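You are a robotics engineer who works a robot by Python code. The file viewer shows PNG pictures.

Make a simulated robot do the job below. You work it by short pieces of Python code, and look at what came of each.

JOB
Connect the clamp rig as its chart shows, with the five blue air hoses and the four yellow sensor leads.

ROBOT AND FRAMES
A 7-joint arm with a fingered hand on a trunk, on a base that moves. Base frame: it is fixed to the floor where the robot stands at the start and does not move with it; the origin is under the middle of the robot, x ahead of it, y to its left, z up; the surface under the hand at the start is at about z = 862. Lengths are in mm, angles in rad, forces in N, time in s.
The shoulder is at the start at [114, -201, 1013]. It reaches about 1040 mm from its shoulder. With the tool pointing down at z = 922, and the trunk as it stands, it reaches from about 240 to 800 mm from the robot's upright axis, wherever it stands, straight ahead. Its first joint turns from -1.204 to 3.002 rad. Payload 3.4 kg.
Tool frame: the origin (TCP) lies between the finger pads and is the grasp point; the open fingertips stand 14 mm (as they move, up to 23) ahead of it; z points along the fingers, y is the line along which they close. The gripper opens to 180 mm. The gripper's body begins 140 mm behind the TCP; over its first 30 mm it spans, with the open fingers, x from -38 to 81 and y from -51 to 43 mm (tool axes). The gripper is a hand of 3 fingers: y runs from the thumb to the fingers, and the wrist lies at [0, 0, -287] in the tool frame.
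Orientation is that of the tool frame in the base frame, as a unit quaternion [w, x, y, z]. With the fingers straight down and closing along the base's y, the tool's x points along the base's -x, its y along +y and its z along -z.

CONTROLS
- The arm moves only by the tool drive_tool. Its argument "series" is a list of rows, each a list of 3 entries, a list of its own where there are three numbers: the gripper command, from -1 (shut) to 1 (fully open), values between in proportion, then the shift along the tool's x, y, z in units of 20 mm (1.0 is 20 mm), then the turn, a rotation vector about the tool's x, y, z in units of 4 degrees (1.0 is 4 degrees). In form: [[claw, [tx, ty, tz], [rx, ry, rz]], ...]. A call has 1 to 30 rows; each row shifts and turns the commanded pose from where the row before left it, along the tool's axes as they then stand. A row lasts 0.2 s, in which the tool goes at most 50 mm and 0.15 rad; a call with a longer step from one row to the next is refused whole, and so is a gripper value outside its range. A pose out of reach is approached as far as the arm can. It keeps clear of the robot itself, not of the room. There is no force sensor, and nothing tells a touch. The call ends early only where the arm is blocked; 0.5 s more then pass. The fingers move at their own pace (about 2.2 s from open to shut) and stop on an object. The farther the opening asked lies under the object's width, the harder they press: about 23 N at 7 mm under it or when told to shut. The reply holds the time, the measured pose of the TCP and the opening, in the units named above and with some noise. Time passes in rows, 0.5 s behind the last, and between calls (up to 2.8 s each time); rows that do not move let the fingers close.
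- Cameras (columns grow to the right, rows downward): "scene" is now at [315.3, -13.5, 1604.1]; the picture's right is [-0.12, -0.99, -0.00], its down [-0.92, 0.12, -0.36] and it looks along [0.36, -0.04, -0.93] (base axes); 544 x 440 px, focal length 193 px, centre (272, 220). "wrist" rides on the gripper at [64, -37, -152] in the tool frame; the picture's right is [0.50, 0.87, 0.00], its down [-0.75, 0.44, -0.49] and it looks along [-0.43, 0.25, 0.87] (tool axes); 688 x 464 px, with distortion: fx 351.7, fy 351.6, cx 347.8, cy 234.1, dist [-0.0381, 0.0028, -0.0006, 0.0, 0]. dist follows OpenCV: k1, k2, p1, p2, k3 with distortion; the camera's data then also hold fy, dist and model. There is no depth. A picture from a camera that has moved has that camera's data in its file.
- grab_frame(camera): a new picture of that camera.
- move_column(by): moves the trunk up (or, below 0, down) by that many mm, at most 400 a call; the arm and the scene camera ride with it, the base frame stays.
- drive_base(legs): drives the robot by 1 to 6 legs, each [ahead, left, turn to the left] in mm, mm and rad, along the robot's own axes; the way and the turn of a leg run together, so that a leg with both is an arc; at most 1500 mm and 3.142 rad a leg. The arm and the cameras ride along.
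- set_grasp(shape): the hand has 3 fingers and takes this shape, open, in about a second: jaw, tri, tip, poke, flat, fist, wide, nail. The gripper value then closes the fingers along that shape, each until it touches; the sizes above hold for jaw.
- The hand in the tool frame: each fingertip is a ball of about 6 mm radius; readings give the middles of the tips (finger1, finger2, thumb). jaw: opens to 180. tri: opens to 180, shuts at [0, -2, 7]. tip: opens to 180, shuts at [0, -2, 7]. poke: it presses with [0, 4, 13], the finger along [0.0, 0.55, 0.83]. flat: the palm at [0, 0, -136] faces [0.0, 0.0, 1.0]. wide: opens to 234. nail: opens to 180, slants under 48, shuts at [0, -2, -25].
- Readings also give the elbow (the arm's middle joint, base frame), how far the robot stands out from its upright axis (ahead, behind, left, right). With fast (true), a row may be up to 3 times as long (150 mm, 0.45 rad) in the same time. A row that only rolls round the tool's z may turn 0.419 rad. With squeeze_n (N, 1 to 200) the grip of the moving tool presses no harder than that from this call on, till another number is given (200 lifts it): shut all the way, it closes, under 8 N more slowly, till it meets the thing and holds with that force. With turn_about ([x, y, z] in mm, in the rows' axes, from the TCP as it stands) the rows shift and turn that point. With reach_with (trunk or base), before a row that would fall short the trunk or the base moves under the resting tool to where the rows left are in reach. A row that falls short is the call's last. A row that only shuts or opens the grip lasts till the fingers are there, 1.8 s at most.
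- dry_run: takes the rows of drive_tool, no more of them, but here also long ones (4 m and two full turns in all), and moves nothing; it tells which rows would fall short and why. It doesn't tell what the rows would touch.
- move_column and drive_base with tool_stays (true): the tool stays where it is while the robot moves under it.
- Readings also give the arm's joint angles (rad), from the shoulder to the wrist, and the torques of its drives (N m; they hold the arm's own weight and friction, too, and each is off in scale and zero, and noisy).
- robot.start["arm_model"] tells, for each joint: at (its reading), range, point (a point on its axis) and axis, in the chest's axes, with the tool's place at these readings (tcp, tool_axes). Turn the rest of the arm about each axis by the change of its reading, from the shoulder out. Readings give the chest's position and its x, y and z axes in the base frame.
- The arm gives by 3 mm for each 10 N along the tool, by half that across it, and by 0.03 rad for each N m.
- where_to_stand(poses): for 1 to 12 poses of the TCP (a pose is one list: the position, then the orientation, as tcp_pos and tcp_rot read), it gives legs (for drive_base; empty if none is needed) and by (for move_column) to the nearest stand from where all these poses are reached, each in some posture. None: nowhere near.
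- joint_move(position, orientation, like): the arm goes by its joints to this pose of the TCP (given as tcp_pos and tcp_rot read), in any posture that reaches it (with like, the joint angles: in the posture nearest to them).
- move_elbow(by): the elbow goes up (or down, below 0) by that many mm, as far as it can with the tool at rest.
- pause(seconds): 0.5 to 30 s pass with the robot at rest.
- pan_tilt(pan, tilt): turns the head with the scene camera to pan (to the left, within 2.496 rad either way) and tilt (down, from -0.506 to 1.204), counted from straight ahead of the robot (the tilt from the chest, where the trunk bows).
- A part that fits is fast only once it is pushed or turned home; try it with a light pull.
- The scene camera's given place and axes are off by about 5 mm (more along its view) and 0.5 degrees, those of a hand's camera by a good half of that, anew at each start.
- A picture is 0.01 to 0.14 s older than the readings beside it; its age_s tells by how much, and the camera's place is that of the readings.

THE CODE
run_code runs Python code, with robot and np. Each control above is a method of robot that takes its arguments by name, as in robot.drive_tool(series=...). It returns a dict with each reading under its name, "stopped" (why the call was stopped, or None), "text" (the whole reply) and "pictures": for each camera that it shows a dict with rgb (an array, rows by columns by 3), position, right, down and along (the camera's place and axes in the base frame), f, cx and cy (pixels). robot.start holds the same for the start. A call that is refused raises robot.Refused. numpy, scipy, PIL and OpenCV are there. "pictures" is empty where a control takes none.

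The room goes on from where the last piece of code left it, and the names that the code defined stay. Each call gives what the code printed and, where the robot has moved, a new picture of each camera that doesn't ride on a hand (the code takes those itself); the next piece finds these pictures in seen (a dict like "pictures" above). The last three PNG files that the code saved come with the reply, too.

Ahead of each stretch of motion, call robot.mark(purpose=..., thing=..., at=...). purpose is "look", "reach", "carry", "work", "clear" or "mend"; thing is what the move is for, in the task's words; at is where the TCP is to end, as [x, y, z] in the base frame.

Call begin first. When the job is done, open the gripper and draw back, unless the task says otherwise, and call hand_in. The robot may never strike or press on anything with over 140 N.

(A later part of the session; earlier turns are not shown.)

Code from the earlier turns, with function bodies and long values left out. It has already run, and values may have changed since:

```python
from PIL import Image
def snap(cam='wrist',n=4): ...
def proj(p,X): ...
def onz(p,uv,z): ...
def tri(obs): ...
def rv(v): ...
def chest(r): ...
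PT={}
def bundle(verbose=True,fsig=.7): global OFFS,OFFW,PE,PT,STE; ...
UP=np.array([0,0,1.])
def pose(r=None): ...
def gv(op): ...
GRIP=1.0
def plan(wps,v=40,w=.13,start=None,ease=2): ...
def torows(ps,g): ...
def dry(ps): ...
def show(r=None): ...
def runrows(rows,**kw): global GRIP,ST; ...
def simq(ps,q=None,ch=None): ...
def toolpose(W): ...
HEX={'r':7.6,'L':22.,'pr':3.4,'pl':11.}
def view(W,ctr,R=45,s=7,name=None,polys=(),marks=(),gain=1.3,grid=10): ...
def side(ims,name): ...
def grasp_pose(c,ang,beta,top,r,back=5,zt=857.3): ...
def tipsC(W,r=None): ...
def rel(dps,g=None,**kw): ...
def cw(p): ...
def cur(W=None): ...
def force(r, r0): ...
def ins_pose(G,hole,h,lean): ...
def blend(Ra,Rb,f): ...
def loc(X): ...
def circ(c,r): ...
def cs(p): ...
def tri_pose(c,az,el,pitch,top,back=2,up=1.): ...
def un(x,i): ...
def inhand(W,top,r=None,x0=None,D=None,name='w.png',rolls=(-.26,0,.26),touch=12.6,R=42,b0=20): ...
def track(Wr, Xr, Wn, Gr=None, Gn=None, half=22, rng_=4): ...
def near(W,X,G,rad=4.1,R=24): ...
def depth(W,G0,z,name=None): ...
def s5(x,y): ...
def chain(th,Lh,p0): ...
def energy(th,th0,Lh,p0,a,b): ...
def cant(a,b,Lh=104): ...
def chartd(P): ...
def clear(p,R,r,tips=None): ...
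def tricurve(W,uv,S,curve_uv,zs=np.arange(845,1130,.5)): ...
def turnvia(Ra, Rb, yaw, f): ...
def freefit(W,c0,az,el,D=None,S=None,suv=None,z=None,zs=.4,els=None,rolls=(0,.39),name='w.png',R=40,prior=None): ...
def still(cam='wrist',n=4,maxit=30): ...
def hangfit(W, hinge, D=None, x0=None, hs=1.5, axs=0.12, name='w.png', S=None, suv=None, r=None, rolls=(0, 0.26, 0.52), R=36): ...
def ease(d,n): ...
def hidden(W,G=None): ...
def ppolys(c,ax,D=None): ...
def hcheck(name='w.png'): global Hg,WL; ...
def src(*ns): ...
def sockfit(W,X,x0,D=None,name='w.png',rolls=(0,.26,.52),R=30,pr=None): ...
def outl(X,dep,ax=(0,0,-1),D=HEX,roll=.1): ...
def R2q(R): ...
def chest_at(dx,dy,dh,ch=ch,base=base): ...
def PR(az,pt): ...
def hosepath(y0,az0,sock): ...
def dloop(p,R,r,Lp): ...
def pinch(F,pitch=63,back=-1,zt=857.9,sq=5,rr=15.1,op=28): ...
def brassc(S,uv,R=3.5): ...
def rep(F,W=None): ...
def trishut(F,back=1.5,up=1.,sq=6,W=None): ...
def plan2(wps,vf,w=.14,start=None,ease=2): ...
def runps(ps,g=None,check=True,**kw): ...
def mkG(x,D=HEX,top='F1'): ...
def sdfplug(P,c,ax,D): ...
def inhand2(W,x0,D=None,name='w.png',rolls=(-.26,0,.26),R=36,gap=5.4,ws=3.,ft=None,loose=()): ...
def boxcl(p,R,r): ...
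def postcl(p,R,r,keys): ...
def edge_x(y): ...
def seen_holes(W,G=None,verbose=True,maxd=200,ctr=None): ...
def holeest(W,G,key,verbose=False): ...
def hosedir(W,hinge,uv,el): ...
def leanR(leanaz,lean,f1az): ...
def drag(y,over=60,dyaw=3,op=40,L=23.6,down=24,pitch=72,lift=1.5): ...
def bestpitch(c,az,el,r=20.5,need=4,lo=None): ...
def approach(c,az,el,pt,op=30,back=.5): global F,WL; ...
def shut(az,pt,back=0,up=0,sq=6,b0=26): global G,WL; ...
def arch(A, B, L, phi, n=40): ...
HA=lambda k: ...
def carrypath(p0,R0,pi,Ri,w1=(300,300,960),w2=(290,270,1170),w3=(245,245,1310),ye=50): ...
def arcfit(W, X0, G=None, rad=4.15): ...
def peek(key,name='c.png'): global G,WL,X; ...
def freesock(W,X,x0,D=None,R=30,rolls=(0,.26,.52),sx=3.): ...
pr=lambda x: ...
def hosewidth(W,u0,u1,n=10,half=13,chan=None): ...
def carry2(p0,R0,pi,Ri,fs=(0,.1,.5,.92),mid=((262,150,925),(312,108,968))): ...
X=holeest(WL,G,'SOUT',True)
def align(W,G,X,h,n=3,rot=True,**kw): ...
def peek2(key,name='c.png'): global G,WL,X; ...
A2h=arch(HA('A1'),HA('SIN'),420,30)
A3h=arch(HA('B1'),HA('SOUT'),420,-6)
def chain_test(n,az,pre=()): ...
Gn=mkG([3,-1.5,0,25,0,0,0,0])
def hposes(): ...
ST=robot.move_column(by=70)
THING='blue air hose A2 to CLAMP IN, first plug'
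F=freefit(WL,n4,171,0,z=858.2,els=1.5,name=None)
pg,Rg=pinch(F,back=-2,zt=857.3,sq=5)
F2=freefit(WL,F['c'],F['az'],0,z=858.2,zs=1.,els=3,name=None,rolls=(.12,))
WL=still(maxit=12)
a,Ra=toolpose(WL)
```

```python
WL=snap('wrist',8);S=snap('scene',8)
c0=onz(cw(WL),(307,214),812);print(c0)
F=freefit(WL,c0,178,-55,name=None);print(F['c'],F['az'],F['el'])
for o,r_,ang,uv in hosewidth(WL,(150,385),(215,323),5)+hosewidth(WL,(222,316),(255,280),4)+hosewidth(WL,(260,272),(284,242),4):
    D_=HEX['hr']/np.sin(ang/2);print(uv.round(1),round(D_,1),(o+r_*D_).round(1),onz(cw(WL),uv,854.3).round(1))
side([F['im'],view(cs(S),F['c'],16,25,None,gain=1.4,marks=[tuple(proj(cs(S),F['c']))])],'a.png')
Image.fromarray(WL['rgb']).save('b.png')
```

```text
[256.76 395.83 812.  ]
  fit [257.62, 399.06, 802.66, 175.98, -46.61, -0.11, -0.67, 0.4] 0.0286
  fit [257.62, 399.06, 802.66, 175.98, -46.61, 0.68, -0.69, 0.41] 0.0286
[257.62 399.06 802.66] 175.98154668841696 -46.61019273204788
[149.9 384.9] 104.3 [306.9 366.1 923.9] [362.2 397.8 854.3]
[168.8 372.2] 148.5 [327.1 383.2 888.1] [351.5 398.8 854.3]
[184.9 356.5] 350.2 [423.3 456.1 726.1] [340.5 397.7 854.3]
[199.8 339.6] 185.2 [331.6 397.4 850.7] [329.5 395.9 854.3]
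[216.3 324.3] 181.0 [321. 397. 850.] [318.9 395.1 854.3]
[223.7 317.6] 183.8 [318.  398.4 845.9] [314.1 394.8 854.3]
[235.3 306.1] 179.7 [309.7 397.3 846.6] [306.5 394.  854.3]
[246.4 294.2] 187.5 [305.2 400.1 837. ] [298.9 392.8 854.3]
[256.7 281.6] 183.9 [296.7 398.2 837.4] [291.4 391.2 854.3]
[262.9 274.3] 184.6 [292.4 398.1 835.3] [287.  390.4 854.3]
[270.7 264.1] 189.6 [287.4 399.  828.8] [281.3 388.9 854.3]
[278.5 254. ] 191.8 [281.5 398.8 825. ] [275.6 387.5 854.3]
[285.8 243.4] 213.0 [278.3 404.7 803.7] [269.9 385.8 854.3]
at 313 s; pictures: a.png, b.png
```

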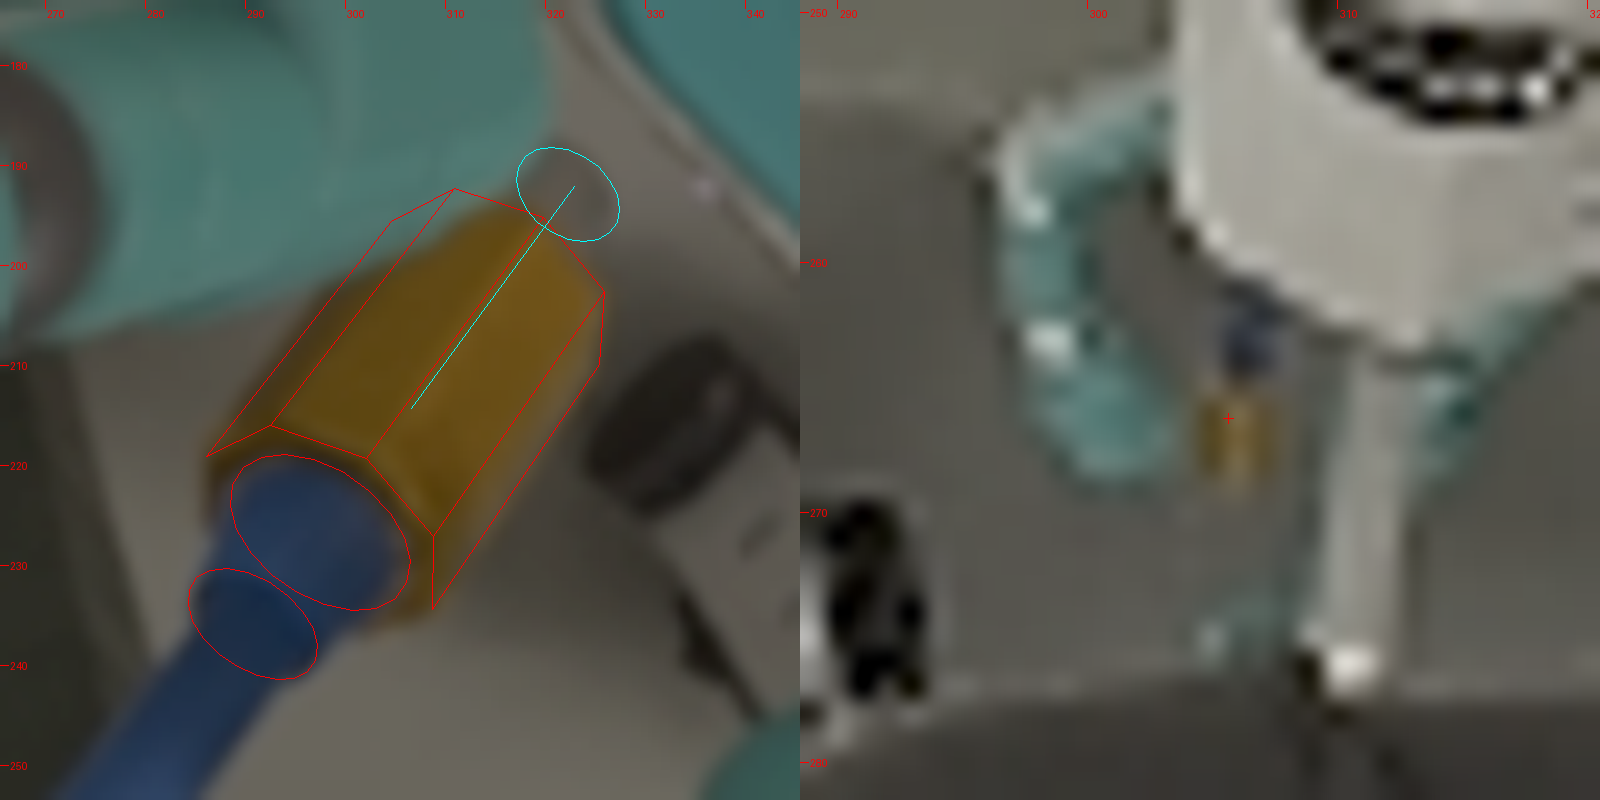

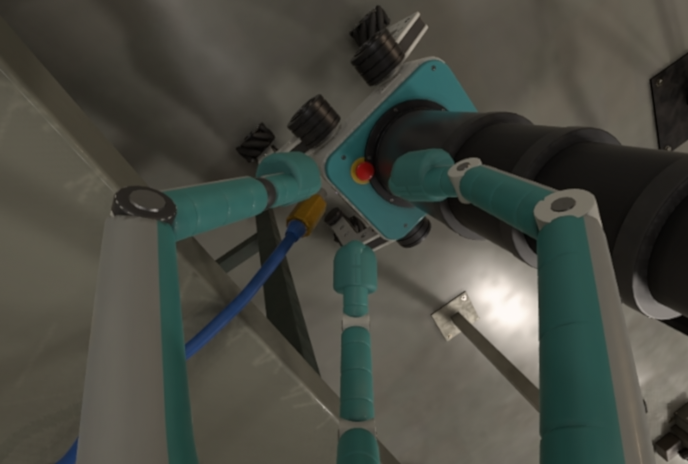

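```python
c=np.array([257.2,397.3,807.5]);pt=bestpitch(c,177,-47,lo=70);print(pt)
pt=max(pt,72)
pg,Rg=tri_pose(c,177,-47,pt,'F1',back=.5,up=0);print(clear(pg,Rg,20.5))
robot.mark(purpose='reach',thing=THING,at=pg.tolist())
ps=plan([(pg-Rg[:,2]*16+[-7,0,0],Rg),(pg,Rg)],v=16,w=.12,start=cur(WL),ease=1);print([min(clear(p,R,22).values(),default=99) for p,R in ps])
runps(ps,g=gv(31));Wo,Fo=WL,F
WL=still(maxit=2);F=freefit(WL,c,F['az'],F['el'],name=None,rolls=(-.11,));print(F['c'],F['az'],F['el']);rep(F);print(tri([(cw(Wo),proj(cw(Wo),Fo['c'])),(cw(WL),proj(cw(WL),F['c']))]))
side([F['im'],view(cw(WL),(330,215),90,4.5,None,gain=1.4)],'a.png')
```

```text
78.0
{'table': 3.9}
[99, 99, 16.5, 7.2, 3.3]
t 314.3 tcp [258.0, 397.0, 813.8] open 29.9 tips [[18.0, 11.2, 6.6], [-18.1, 10.8, 6.6], [-0.5, -22.1, 7.1]] 
  q [-1.168, 2.381, 0.422, 2.403, -1.827, 0.768, 2.707] tq [15.34, 3.37, 4.73, 2.39, 0.55, 0.31, -0.08] elbow [410.9, 160.6, 1341.9] stop None
  rows 4 err [-1.06 -0.2  -1.21] [-0.28 -0.1   0.12]
  fit [255.98, 395.98, 808.12, 177.29, -48.3, -0.01, -0.05, 0.07] 0.0429
[255.98 395.98 808.12] 177.2901279887097 -48.30497297093167
along [10.9 -4.7 -5. ] dist [17.3 21.  22. ] centre off [-0.78 -0.02  1.19]
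(array([256.75, 397.62, 805.32]), [0.8586221542763957, 0.8586221542764221])
at 314 s; pictures: scene, a.png
```

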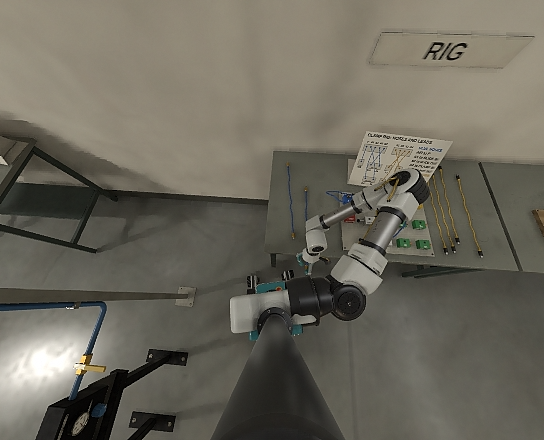

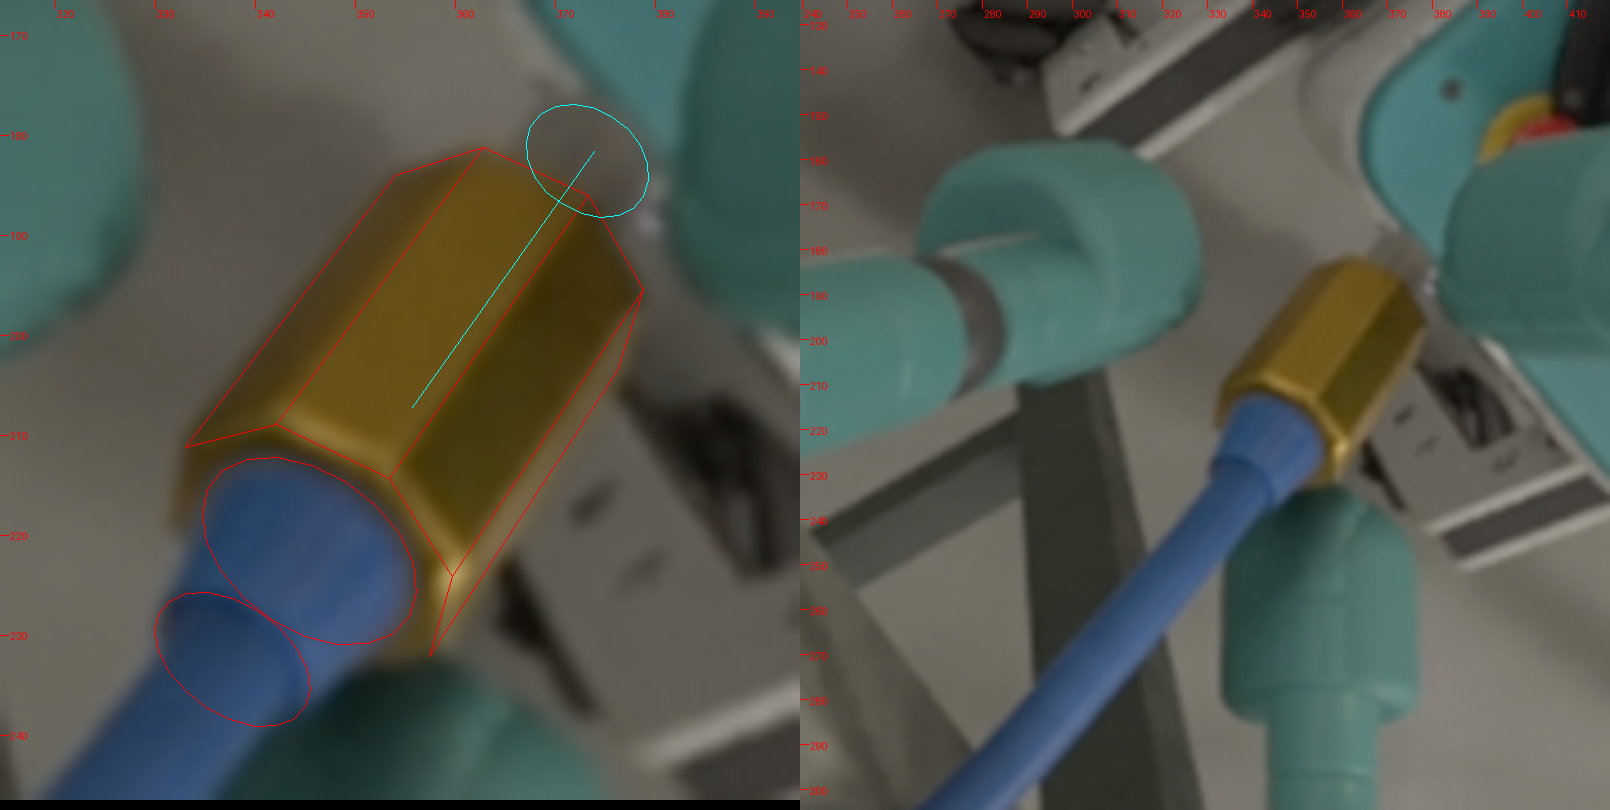

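```python
print(STE);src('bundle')
pg,Rg=tri_pose(F['c'],177,F['el'],78,'F1',back=2,up=.5)
H1=(np.array([243,285,1310.]),PR(238,90))
def liftpath(p0,R0,H1=H1):
    wps=[((p0[0]+8,p0[1]-6,890),PR(180,76)),((292,p0[1]-35,1010),PR(190,76)),((290,p0[1]-65,1175),PR(210,82)),H1]
    return plan2(wps,lambda p,f:np.interp(p[2],[820,900,1130,1270],[22,42,42,20]),start=(p0,R0))
ps=liftpath(pg,Rg);print(len(ps),dry([pose()]+ps));print([min(clear(p,R,13).values(),default=99) for p,R in ps])
for q,e,el in simq(ps)[::3]: print(q.round(2),round(e,1),el.round())
```

```text
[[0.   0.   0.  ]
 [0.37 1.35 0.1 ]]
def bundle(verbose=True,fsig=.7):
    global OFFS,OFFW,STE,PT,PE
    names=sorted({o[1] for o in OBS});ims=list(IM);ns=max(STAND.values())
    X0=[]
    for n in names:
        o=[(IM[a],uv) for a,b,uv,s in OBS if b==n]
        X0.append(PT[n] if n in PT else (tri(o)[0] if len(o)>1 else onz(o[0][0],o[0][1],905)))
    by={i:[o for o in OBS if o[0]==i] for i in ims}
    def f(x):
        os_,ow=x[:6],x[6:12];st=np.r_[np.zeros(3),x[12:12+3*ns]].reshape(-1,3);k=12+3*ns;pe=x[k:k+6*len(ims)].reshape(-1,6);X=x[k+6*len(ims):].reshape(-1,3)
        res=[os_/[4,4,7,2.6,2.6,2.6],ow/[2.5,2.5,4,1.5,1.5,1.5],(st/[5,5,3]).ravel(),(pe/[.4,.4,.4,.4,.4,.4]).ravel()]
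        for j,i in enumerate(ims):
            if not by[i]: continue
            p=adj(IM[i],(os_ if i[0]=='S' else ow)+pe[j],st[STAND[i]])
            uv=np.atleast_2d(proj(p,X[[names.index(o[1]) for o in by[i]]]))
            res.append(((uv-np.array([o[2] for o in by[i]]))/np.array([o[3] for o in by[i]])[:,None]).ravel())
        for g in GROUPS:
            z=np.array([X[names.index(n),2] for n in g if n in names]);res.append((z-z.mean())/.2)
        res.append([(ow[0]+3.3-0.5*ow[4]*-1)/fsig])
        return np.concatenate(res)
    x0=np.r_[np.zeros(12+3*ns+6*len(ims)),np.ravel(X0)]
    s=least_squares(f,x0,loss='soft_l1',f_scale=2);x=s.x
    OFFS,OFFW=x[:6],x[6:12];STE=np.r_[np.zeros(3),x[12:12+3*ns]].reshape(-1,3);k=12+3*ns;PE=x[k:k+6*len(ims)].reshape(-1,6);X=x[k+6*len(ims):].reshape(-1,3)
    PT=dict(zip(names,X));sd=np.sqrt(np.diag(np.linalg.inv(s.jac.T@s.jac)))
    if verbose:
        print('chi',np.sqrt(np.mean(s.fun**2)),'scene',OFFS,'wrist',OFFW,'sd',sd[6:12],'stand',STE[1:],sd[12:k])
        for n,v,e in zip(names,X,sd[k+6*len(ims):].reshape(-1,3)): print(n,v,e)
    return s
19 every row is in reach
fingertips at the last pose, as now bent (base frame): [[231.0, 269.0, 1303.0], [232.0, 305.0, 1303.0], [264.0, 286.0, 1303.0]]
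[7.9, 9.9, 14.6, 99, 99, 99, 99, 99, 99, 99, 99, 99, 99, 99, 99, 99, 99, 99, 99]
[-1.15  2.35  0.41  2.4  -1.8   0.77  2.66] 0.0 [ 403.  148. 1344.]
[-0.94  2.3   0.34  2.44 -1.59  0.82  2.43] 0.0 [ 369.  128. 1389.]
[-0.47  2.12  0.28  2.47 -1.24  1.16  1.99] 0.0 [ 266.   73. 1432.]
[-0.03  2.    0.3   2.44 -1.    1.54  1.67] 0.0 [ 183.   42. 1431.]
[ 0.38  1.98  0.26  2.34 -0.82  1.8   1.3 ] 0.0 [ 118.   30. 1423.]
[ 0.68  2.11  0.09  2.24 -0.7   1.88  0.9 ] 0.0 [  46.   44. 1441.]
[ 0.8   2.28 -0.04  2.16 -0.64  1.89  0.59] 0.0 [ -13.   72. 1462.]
at 314 s; pictures: scene
```

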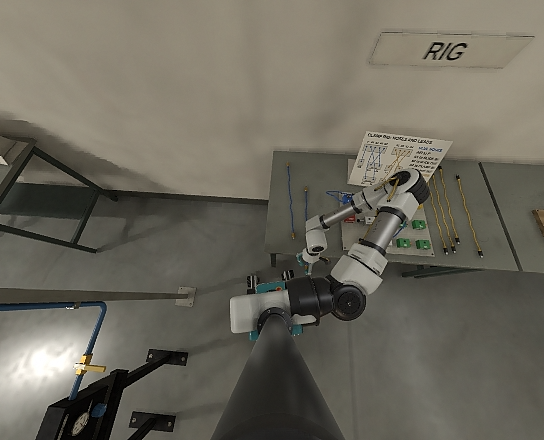

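```python
def inpath(p0,R0,pi,Ri,ye=-100):
    wps=[((222,ye+60,1298),PR(270,90)),((226,ye,1215),PR(286,93)),((298,ye-8,1142),PR(296,98)),((450,ye-12,1090),PR(303,105)),((pi[0]-40,(ye+pi[1])/2-22,1042),blend(PR(303,105),Ri,.7)),(pi+[-4,-14,42],Ri),(pi,Ri)]
    return plan2(wps,lambda p,f:min(np.interp(f,[0,.12],[22,36]),np.interp(np.linalg.norm(p-pi),[0,120],[14,36])),start=(p0,R0))
qH=simq(ps)[-1][0];ch0=chest(ST)
for dy in (-140,-170,-200):
    c_=(ch0[0]+[0,dy,0],ch0[1]);pi,Ri=ins_pose(Gn,loc(PT['A2']),20,305)
    p2=inpath(H1[0]+[0,dy,0],H1[1],pi,Ri);r_=simq(p2+[ins_pose(Gn,loc(PT['A2']),h,305) for h in (0,-25)],q=qH,ch=c_)
    print(dy,len(p2),max(e for q,e,el in r_),r_[-1][0].round(2),r_[-1][2].round())
print([dloop(p,R,13,A2h) for p,R in p2]);print([min(clear(p,R,13).values(),default=99) for p,R in p2])
for ln in (275,290,305,320):
    pf,Rf=ins_pose(Gn,loc(PT['A2']),-12,ln);print(ln,dloop(pf,Rf,13,A2h),dloop(pf,Rf,13,A3h),clear(pf,Rf,13),postcl(pf,Rf,18,['B1']),boxcl(pf,Rf,13))
```

```text
-140 29 6.924420330111198e-13 [-1.11  2.3   0.06  1.02 -0.23  1.29 -1.61] [ 382.  -17. 1343.]
-170 28 5.279098224095466e-13 [-1.09  2.3   0.09  1.09 -0.27  1.25 -1.54] [ 382.  -45. 1350.]
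-200 27 4.353134503659125e-13 [-1.07  2.31  0.13  1.16 -0.31  1.21 -1.48] [ 383.  -71. 1355.]
[355.0, 353.0, 349.0, 343.0, 336.0, 329.0, 320.0, 304.0, 280.0, 250.0, 217.0, 184.0, 153.0, 125.0, 100.0, 77.0, 58.0, 45.0, 38.0, 36.0, 34.0, 25.0, 18.0, 15.0, 14.0, 14.0, 14.0]
[99, 99, 99, 99, 99, 99, 99, 99, 99, 99, 99, 99, 99, 99, 99, 99, 99, 99, 99, 99, 99, 99, 99, 99, 99, 99, 99]
275 11.0 30.0 {'valve': 0.2} {} 10.2
290 21.0 26.0 {'valve': 0.2} {'B1': 17.5} 8.4
305 30.0 20.0 {'valve': 0.2} {'B1': 12.5} 7.5
320 25.0 14.0 {'valve': 0.2} {'B1': 5.9} 7.3
at 314 s; pictures: none, as the robot has not moved
```

```python
ps=plan([(pg,Rg)],v=5,w=.06,start=cur(WL),ease=1);rows=torows(ps,GRIP);rows[-1][0]=-1;rows+=[[-1,[0,0,0],[0,0,0]]]*2
runrows(rows,squeeze_n=6);show();WL=snap('wrist',3);G=inhand(WL,'F1',name=None,x0=[3,-1,0,28,0,0,0,0])
side([G['im'],view(cw(WL),(340,215),90,4.5,None,gain=1.4)],'a.png')
```

```text
t 315.7 tcp [261.8, 395.2, 816.3] open 13.7 tips [[12.0, 5.9, 7.0], [-9.3, 6.3, 6.9], [0.2, -11.4, 6.7]] 
  q [-1.152, 2.372, 0.417, 2.405, -1.812, 0.768, 2.697] tq [15.25, 4.43, 4.64, 2.01, 0.62, 0.2, -0.14] elbow [408.2, 159.2, 1344.8] stop None
  fit [2.85, -0.0, 0.48, 20.33, 0.98, -0.05, 0.54, -0.41] 0.0452 [11.62 11.34 11.81] tip [ 8.42  5.64 31.55]
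centre [1.55 1.22 9.53] axis [0.29 0.19 0.94] tip [ 8.42  5.64 31.55]
at 316 s; pictures: scene, a.png
```

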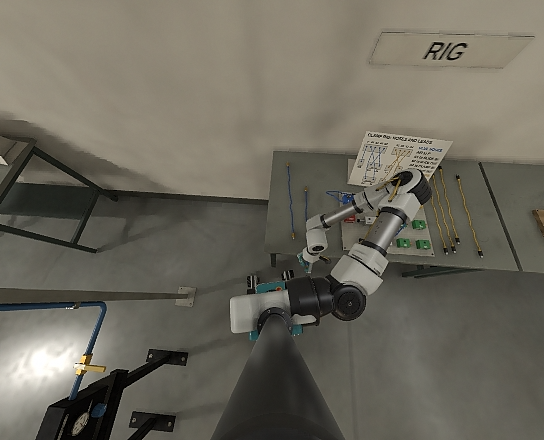

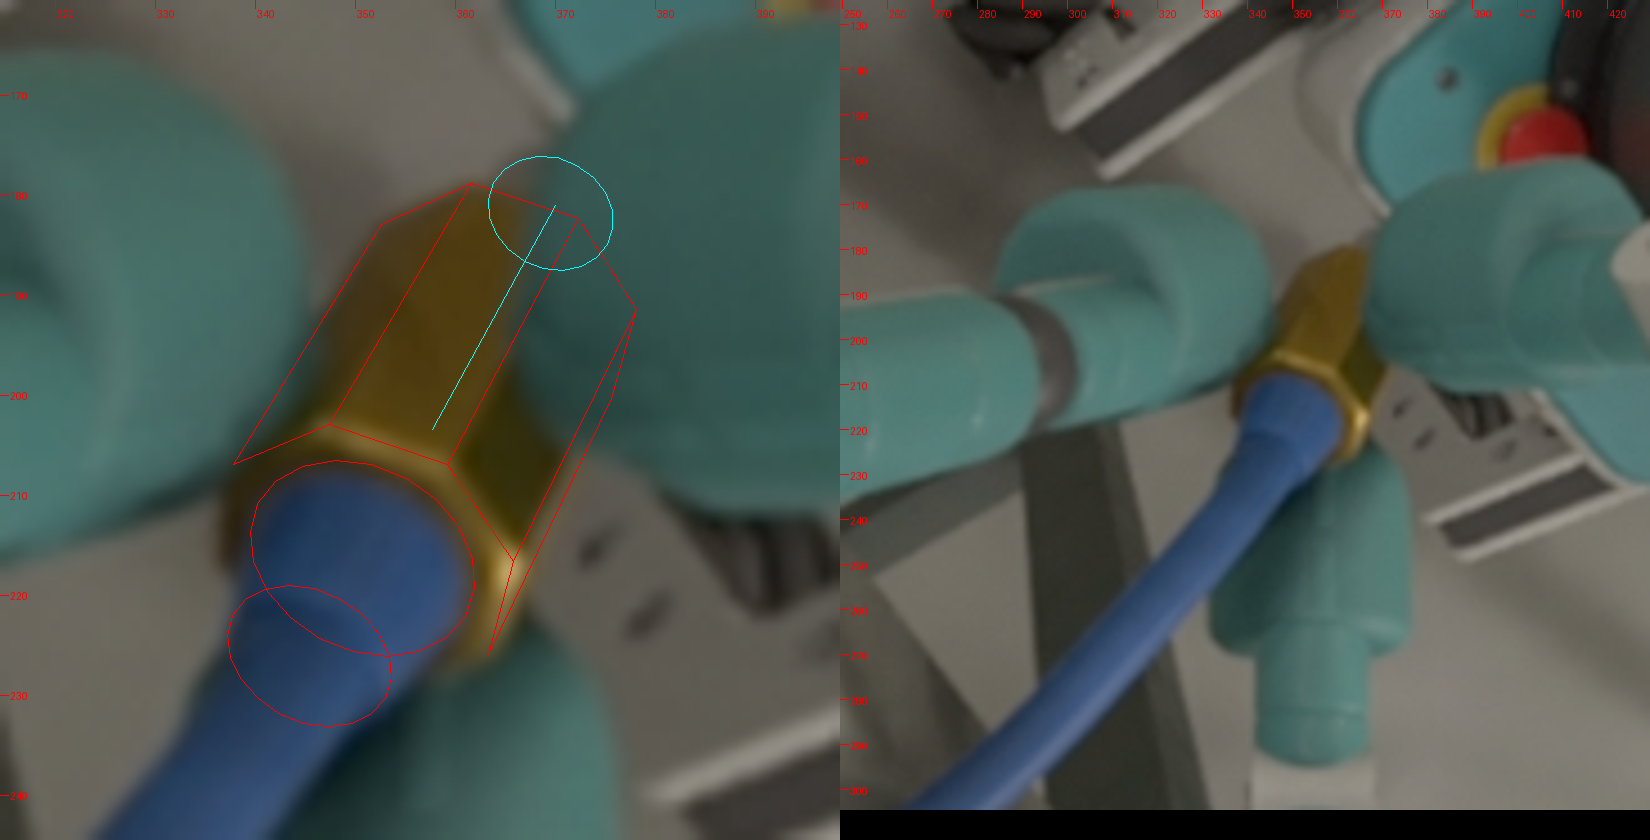

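```python
hole=loc(PT['A2']);lean=298;pi,Ri=ins_pose(G,hole,20,lean)
robot.mark(purpose='carry',thing=THING,at=pi.tolist())
ps=liftpath(*pose());runps(ps,squeeze_n=13)
hd=ST['robot x, y, heading'][2];dy=-180
ST=robot.drive_base(legs=[[dy*np.sin(hd),dy*np.cos(hd),0]]);show();print(ST['robot x, y, heading'],ST['chest position'])
p2=inpath(*pose(),pi,Ri);t=dry(p2+[ins_pose(G,hole,-26,lean)]);print(len(p2),t)
if t.startswith('every') and not ST['stopped']:
    runps(p2,check=False)
WL=snap('wrist',3);S=snap('scene',2);G=inhand(WL,'F1',name=None,x0=G['x']);a,Ra=toolpose(WL);print(a+Ra@G['tip']-hole,Ra@G['ax'])
side([G['im'],view(cw(WL),(340,215),140,3,None,gain=1.4,polys=[(circ(loc(PT[k]),4.1),'yellow') for k in('A2','B2','CIN','COUT')])],'a.png')
Image.fromarray(S['rgb']).resize((1088,880),Image.BICUBIC).save('b.png')
```

```text
t 320.7 tcp [240.0, 285.3, 1310.6] open 12.8 tips [[12.9, 6.0, 6.6], [-6.6, 6.1, 5.9], [0.5, -9.8, 6.3]] 
  q [0.723, 2.079, 0.175, 2.166, -0.654, 1.995, 0.801] tq [0.1, 12.13, 4.79, -6.36, 0.73, 0.27, -0.13] elbow [47.8, 44.2, 1432.0] stop None
  rows 18 err [-3.   0.3  0.6] [-0.   -0.16  0.06]
t 322.9 tcp [240.8, 102.5, 1310.2] open 13.3 tips [[10.2, 6.7, 6.0], [-9.5, 4.8, 7.9], [-0.6, -11.0, 7.5]] 
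  q [0.724, 2.075, 0.171, 2.164, -0.653, 1.995, 0.803] tq [0.11, 12.45, 4.83, -6.37, 0.79, 0.14, -0.15] elbow [46.6, -140.3, 1428.8] stop None
[53.8, 397.7, 0.109] [66.8, 393.2, 1263.9]
28 every row is in reach
fingertips at the last pose, as now bent (base frame): [[619.0, 16.0, 895.0], [604.0, 27.0, 900.0], [620.0, 35.0, 901.0]]
t 329.8 tcp [614.7, 25.2, 950.2] open 14.3 tips [[11.5, 6.9, 6.6], [-8.3, 5.1, 5.6], [-0.1, -10.0, 5.9]] 
  q [1.033, 1.161, -0.89, 1.218, -1.494, 1.754, -0.883] tq [18.07, 11.11, 9.66, 1.36, 1.15, 0.2, -0.17] elbow [304.5, -118.1, 1185.8] stop None
  rows 27 err [-0.25  1.83  0.4 ] [-0.03 -0.01 -0.01]
  fit [4.69, 1.37, 0.55, 6.01, -5.69, -0.08, -0.06, 0.11] 0.0541 [10.69 10.58 12.01] tip [ 5.87  0.88 33.83]
centre [ 2.59  1.67 10.59] axis [ 0.14 -0.03  0.99] tip [ 5.87  0.88 33.83]
[ 0.19  7.03 20.2 ] [-0.01  0.27 -0.96]
at 330 s; pictures: scene, a.png, b.png
```

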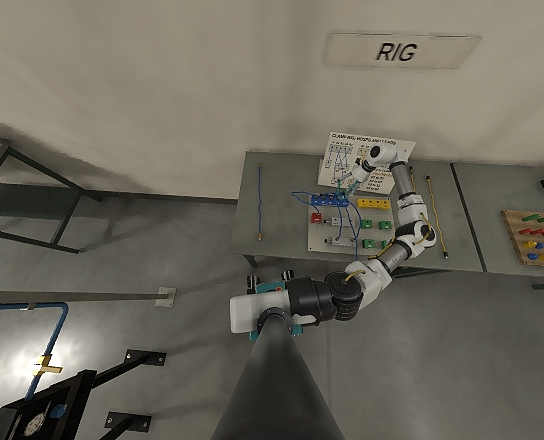

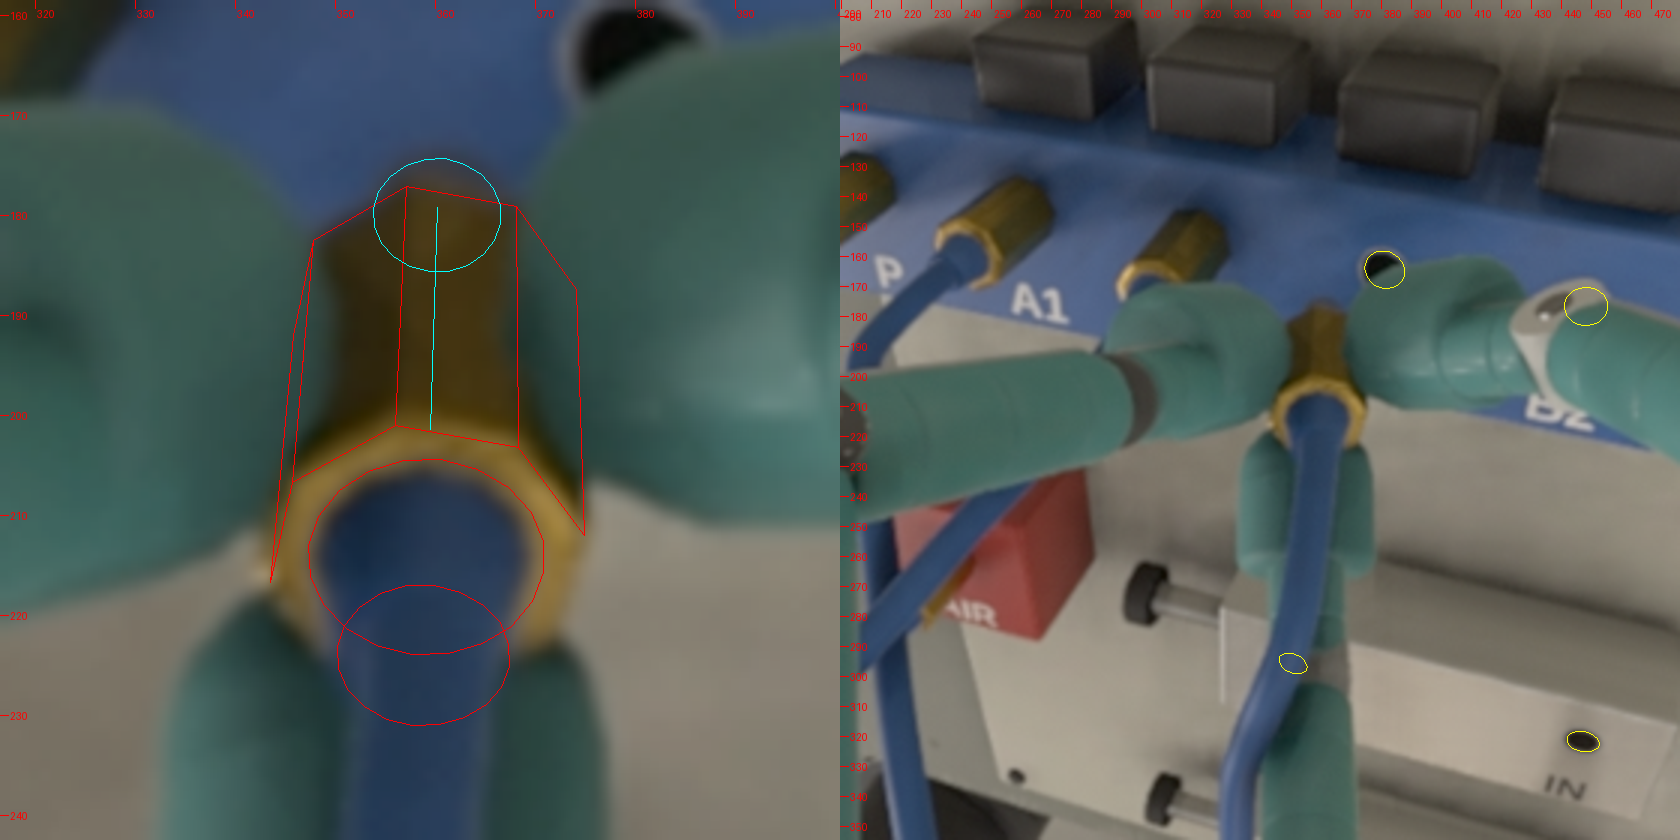

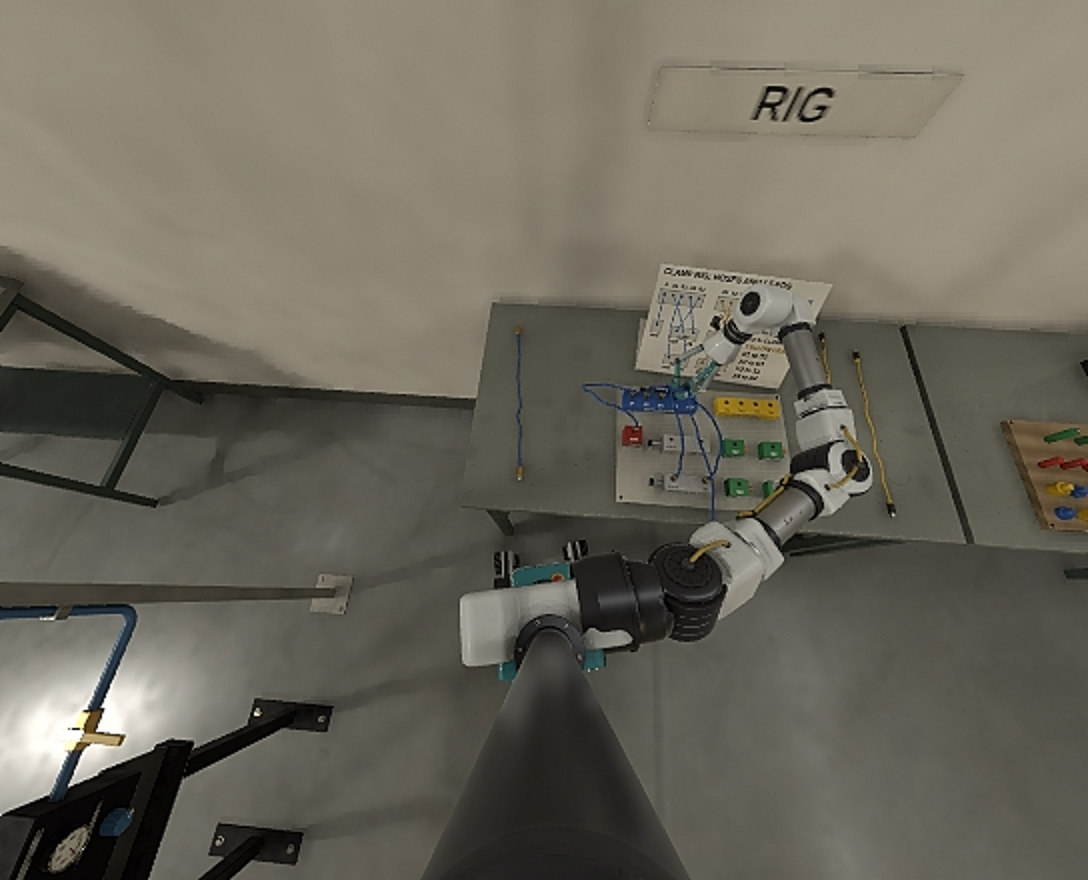

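```python
Hs=seen_holes(WL,G,True,maxd=200,ctr=hole)
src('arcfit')
pi,Ri=a,rv(np.cross(Ra@G['ax'],-UP))@Ra;pf=hole+[0,0,-12]-Ri@G['tip']
print(dloop(pf,Ri,13,A2h),dloop(pf,Ri,13,A3h),clear(pf,Ri,13,ST['fingertips']),postcl(pf,Ri,18,['B1']),boxcl(pf,Ri,13))
print(dry([pose(),(pf+[0,0,15],Ri),(pf-[0,0,12],Ri)]))
view(cw(WL),hole,16,26,'a.png',polys=[(circ(hole,4.1),'yellow'),(circ(hole+[0,.7,0],4.1),'red')],gain=1.5)
```

```text
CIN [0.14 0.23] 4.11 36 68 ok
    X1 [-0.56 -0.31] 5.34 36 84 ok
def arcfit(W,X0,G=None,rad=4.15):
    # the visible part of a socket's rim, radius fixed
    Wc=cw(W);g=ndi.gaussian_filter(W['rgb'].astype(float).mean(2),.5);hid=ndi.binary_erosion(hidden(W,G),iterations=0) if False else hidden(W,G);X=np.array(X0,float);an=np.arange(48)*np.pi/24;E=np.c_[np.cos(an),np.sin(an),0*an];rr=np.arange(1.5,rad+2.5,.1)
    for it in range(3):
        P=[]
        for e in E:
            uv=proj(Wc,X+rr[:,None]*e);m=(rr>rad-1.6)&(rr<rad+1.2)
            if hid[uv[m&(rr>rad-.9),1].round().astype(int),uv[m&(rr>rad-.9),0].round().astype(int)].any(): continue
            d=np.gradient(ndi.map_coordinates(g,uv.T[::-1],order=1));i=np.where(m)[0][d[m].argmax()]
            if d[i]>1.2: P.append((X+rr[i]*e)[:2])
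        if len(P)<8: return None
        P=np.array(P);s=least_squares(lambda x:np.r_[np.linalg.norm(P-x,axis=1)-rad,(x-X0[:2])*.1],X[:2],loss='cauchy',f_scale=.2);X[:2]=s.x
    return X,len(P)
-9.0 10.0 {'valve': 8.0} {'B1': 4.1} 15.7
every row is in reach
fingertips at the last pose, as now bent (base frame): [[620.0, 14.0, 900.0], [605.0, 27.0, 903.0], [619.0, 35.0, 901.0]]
at 330 s; pictures: scene, a.png
```

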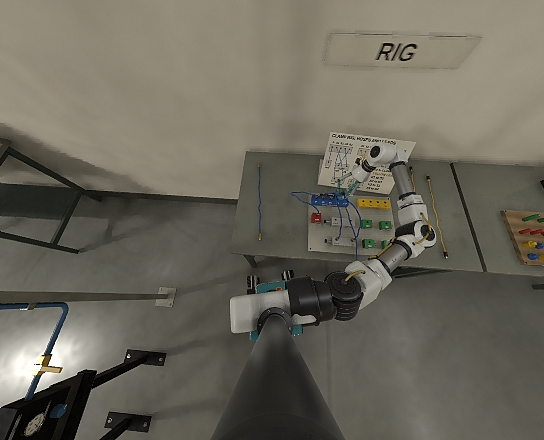

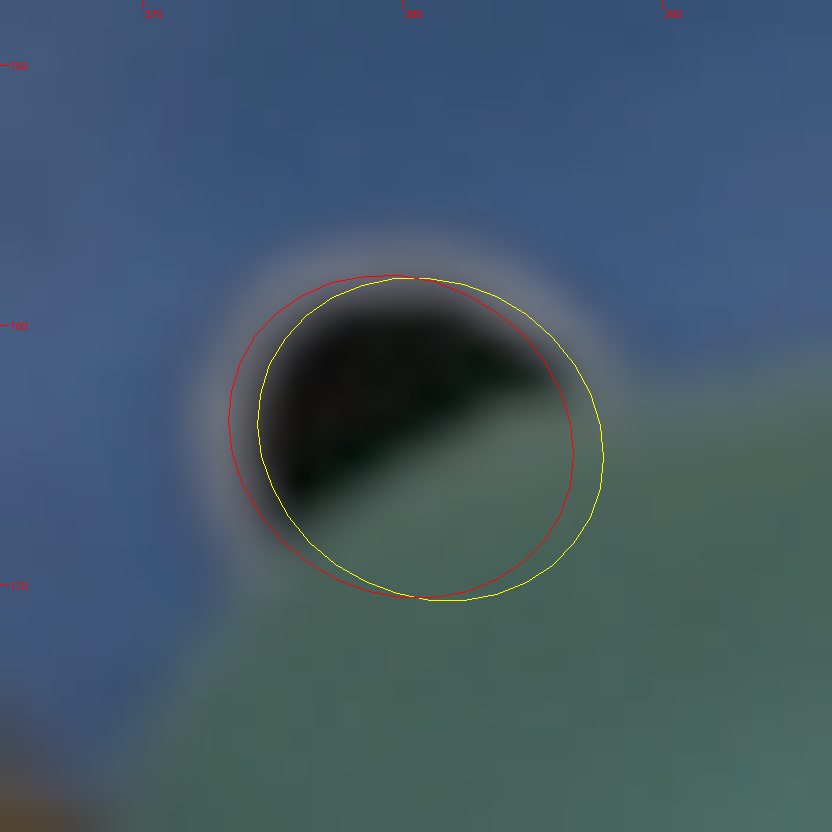

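```python
Wh,Xh,Gh=WL,hole+[-.6,.3,0],G
robot.mark(purpose='work',thing=THING,at=pf.tolist())
align(WL,G,Xh,3.5,n=5,squeeze_n=16);Rh=ST
def peek3(key,name='c.png',rad=4.1):
    global WL,G,X
    WL=snap('wrist',3);G=inhand(WL,'F1',name=None,x0=G['x'],D=G['D']);h=loc(PT[key]);X1=holeest(WL,G,key);X2=track(Wh,Xh,WL,Gh,G);a,Ra=toolpose(WL);tip=a+Ra@G['tip'];ax=Ra@G['ax'];X=X2 if X1 is None else X1
    foot=tip+ax*(h[2]-tip[2])/ax[2];p,R=pose()
    print('track',(X2-h)[:2],'holes',None if X1 is None else (X1-h)[:2],'foot',(foot-h)[:2],'\nheight',(tip-h)[2].round(1),(p+R@G['tip']-h)[2].round(1),'axis',ax,'F',force(ST,Rh))
    side([G['im'],view(cw(WL),h,21,20,None,polys=[(circ(X2,rad),'yellow'),(circ(X,rad),'red'),(circ(foot,rad),'cyan')],gain=1.5)],name);return foot-X
e=peek3('A2');print(e)
```

```text
t 331.3 tcp [613.9, 27.1, 935.5] open 13.8 tips [[11.9, 6.8, 6.8], [-8.3, 5.1, 5.6], [0.0, -8.9, 5.6]] 
  q [1.096, 1.127, -0.962, 1.365, -1.717, 1.787, -0.705] tq [19.58, 8.42, 9.57, 1.4, 0.82, 0.29, -0.09] elbow [318.3, -110.7, 1187.8] stop None
  fit [4.56, 1.04, 0.4, 4.38, -5.49, -0.05, -0.1, 0.18] 0.0687 [11.04 10.57 10.94] tip [ 5.09  0.61 33.81]
centre [ 2.42  1.67 10.49] axis [ 0.11 -0.04  0.99] tip [ 5.09  0.61 33.81]
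  holes {'COUT': [0.3, 1.5], 'CIN': [0.3, 1.3], 'X1': [-0.7, 0.8]}
track [-0.6  0.8] holes [0.16 1.32] foot [-1.81  1.14] 
height 3.8 4.7 axis [-0.02  0.03 -1.  ] F [0. 0. 0.]
[-1.97 -0.18  0.  ]
at 331 s; pictures: scene, c.png
```

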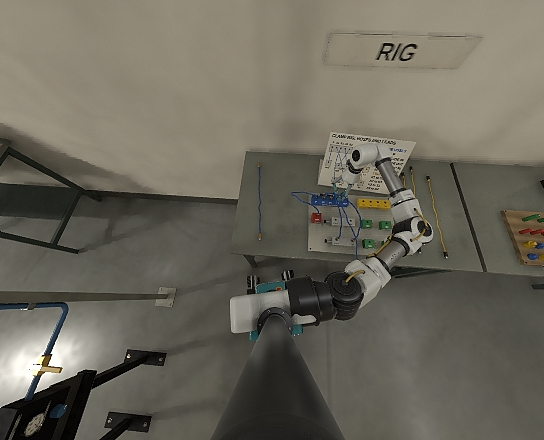

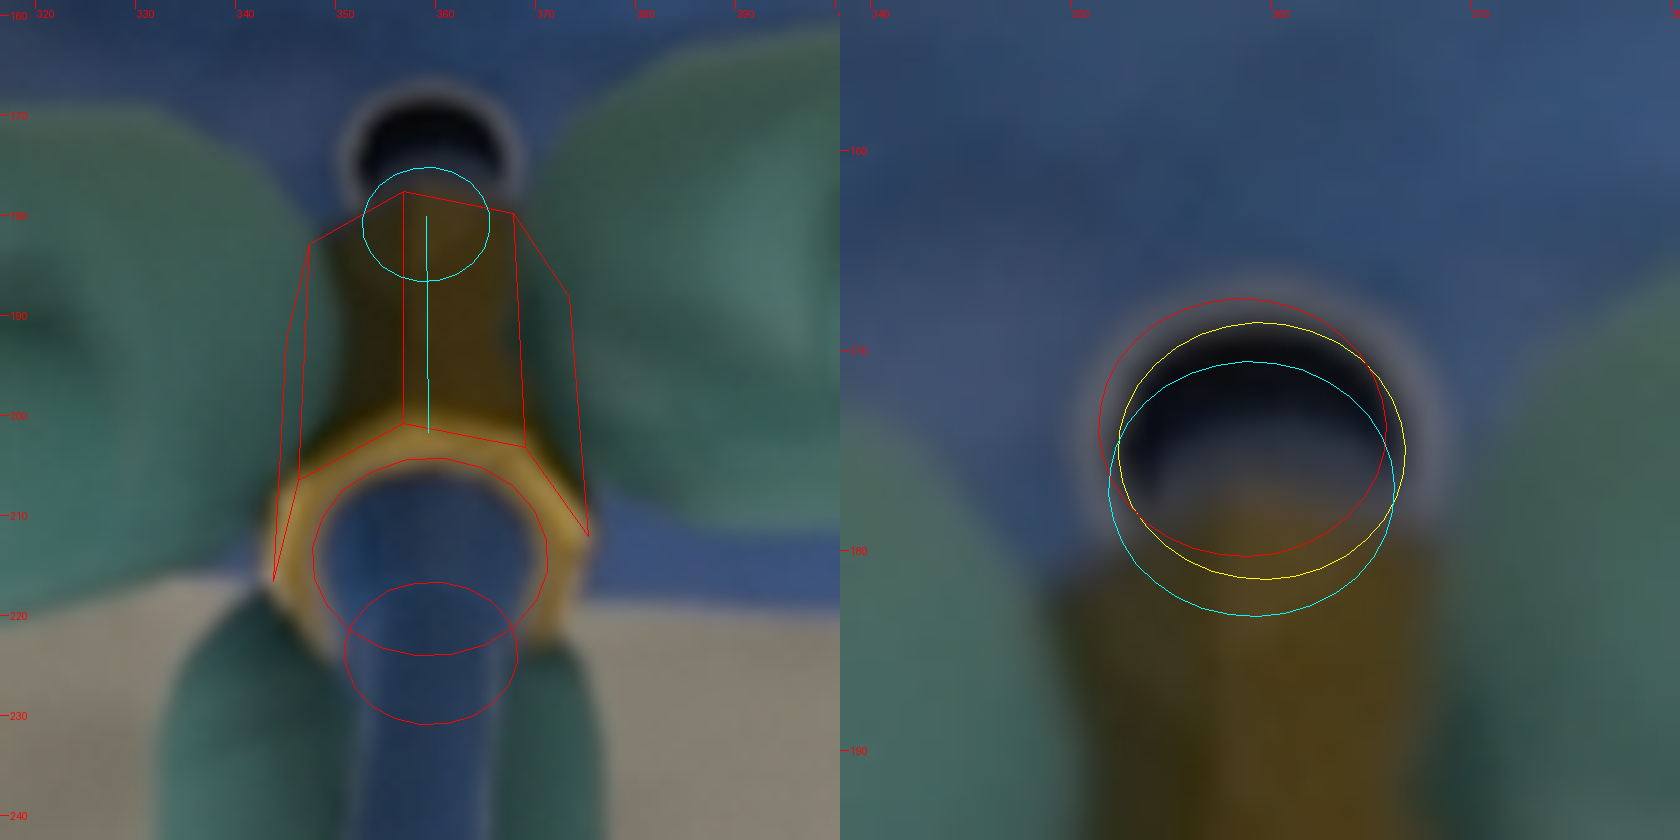

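```python
Wh,Xh,Gh=WL,hole+[-.6,.8,0],G
rel([[.6,-.4,-2],[0,0,-4],[0,0,-4],[0,0,-2]]);e=peek3('A2');print(e)
```

```text
t 332.6 tcp [614.4, 26.4, 924.7] open 13.9 tips [[11.9, 6.8, 6.8], [-7.7, 4.1, 5.2], [0.0, -8.9, 5.6]] 
  q [1.08, 1.124, -0.967, 1.365, -1.728, 1.765, -0.707] tq [17.46, 9.78, 8.69, 0.43, 0.31, -0.18, -0.14] elbow [317.7, -109.1, 1183.9] stop None
  fit [3.28, 1.36, 0.4, 3.57, -3.8, -0.04, -0.16, 0.16] 0.0664 [10.72 10.26 10.85] tip [ 4.7   0.98 32.47]
centre [2.66 1.6  9.07] axis [ 0.09 -0.03  1.  ] tip [ 4.7   0.98 32.47]
  holes {'CIN': [2.9, 0.9], 'X1': [1.3, 1.1]}
track [1.4  0.55] holes [2.55 0.98] foot [0.52 0.57] 
height -6.1 -4.8 axis [-0.05  0.02 -1.  ] F [-1.17  1.09  3.53]
[-2.03 -0.41  0.  ]
at 333 s; pictures: scene, c.png
```

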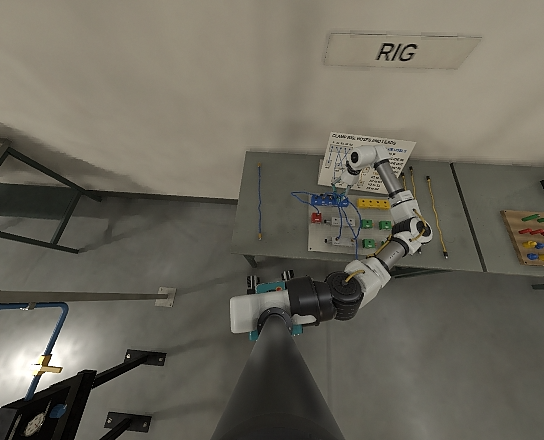

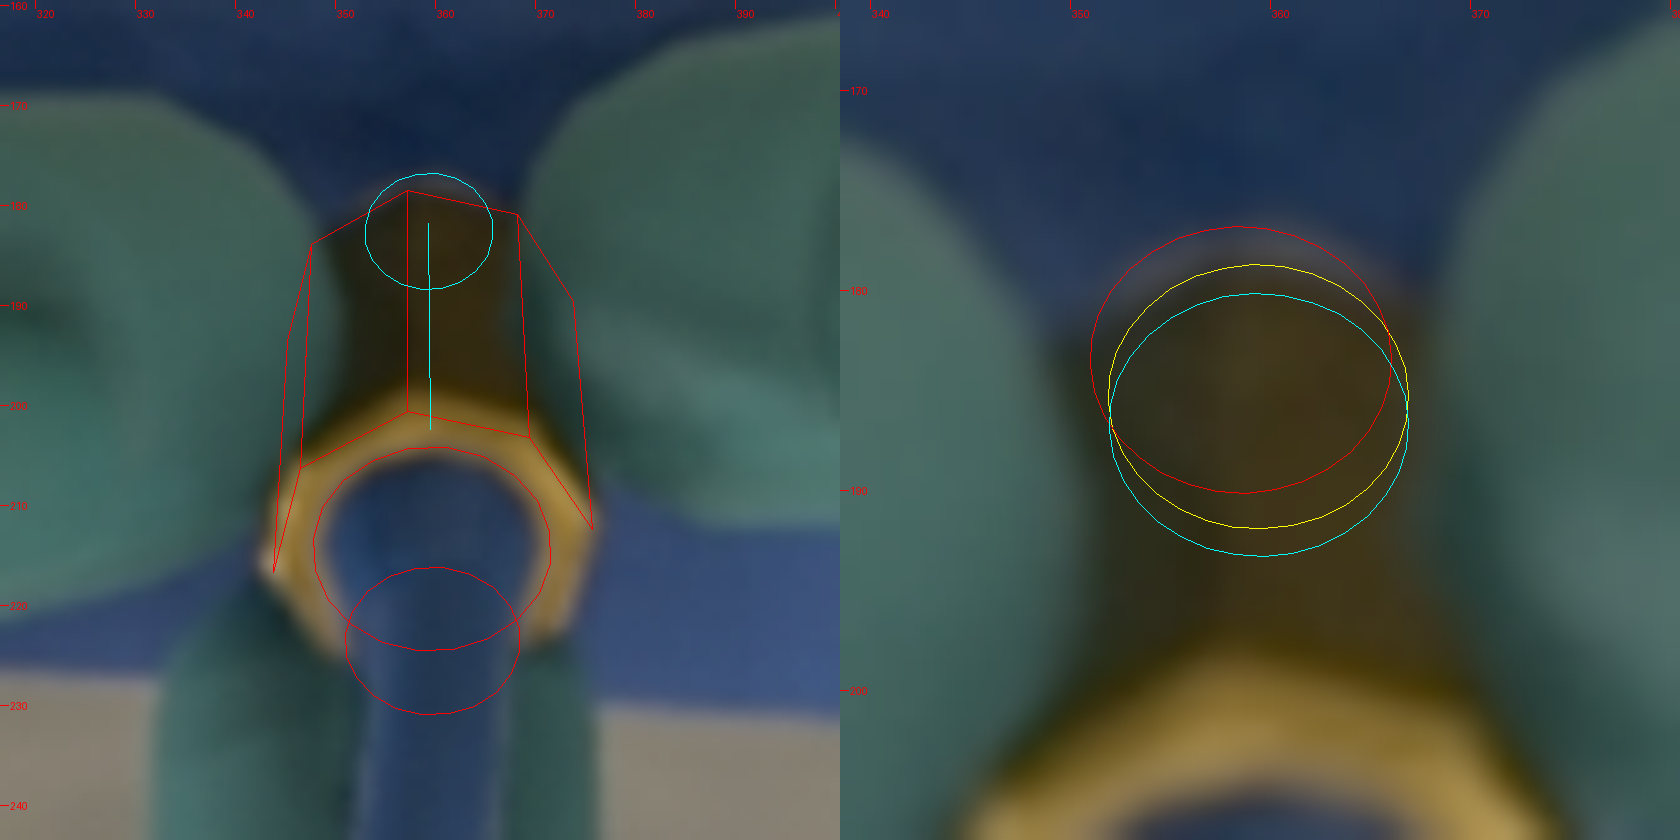

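```python
rel(ease([-.5,0,-15],4));e=peek2('A2');W1=WL
```

```text
t 333.6 tcp [614.6, 27.3, 915.0] open 14.0 tips [[11.2, 7.5, 5.7], [-7.7, 4.1, 5.2], [0.8, -9.1, 5.2]] 
  q [1.066, 1.122, -0.97, 1.358, -1.731, 1.744, -0.712] tq [11.45, 7.3, 4.57, -0.38, -0.66, -0.77, -0.12] elbow [316.9, -113.3, 1183.6] stop None
  fit [1.07, 1.09, 0.34, 2.67, -2.9, -0.01, 0.02, 0.13] 0.0668 [10.69 10.17 10.86] tip [ 3.82  1.16 29.84]
centre [2.27 1.65 6.4 ] axis [ 0.07 -0.02  1.  ] tip [ 3.82  1.16 29.84]
  holes {'CIN': [1.7, -0.3], 'X1': [0.3, -0.4]}
tip-hole [ -2.39   0.57 -11.49] depth by tcp -11.7 axis [-0.06  0.03 -1.  ] F [-1.76  0.17 16.3 ]
at 334 s; pictures: scene, c.png
```

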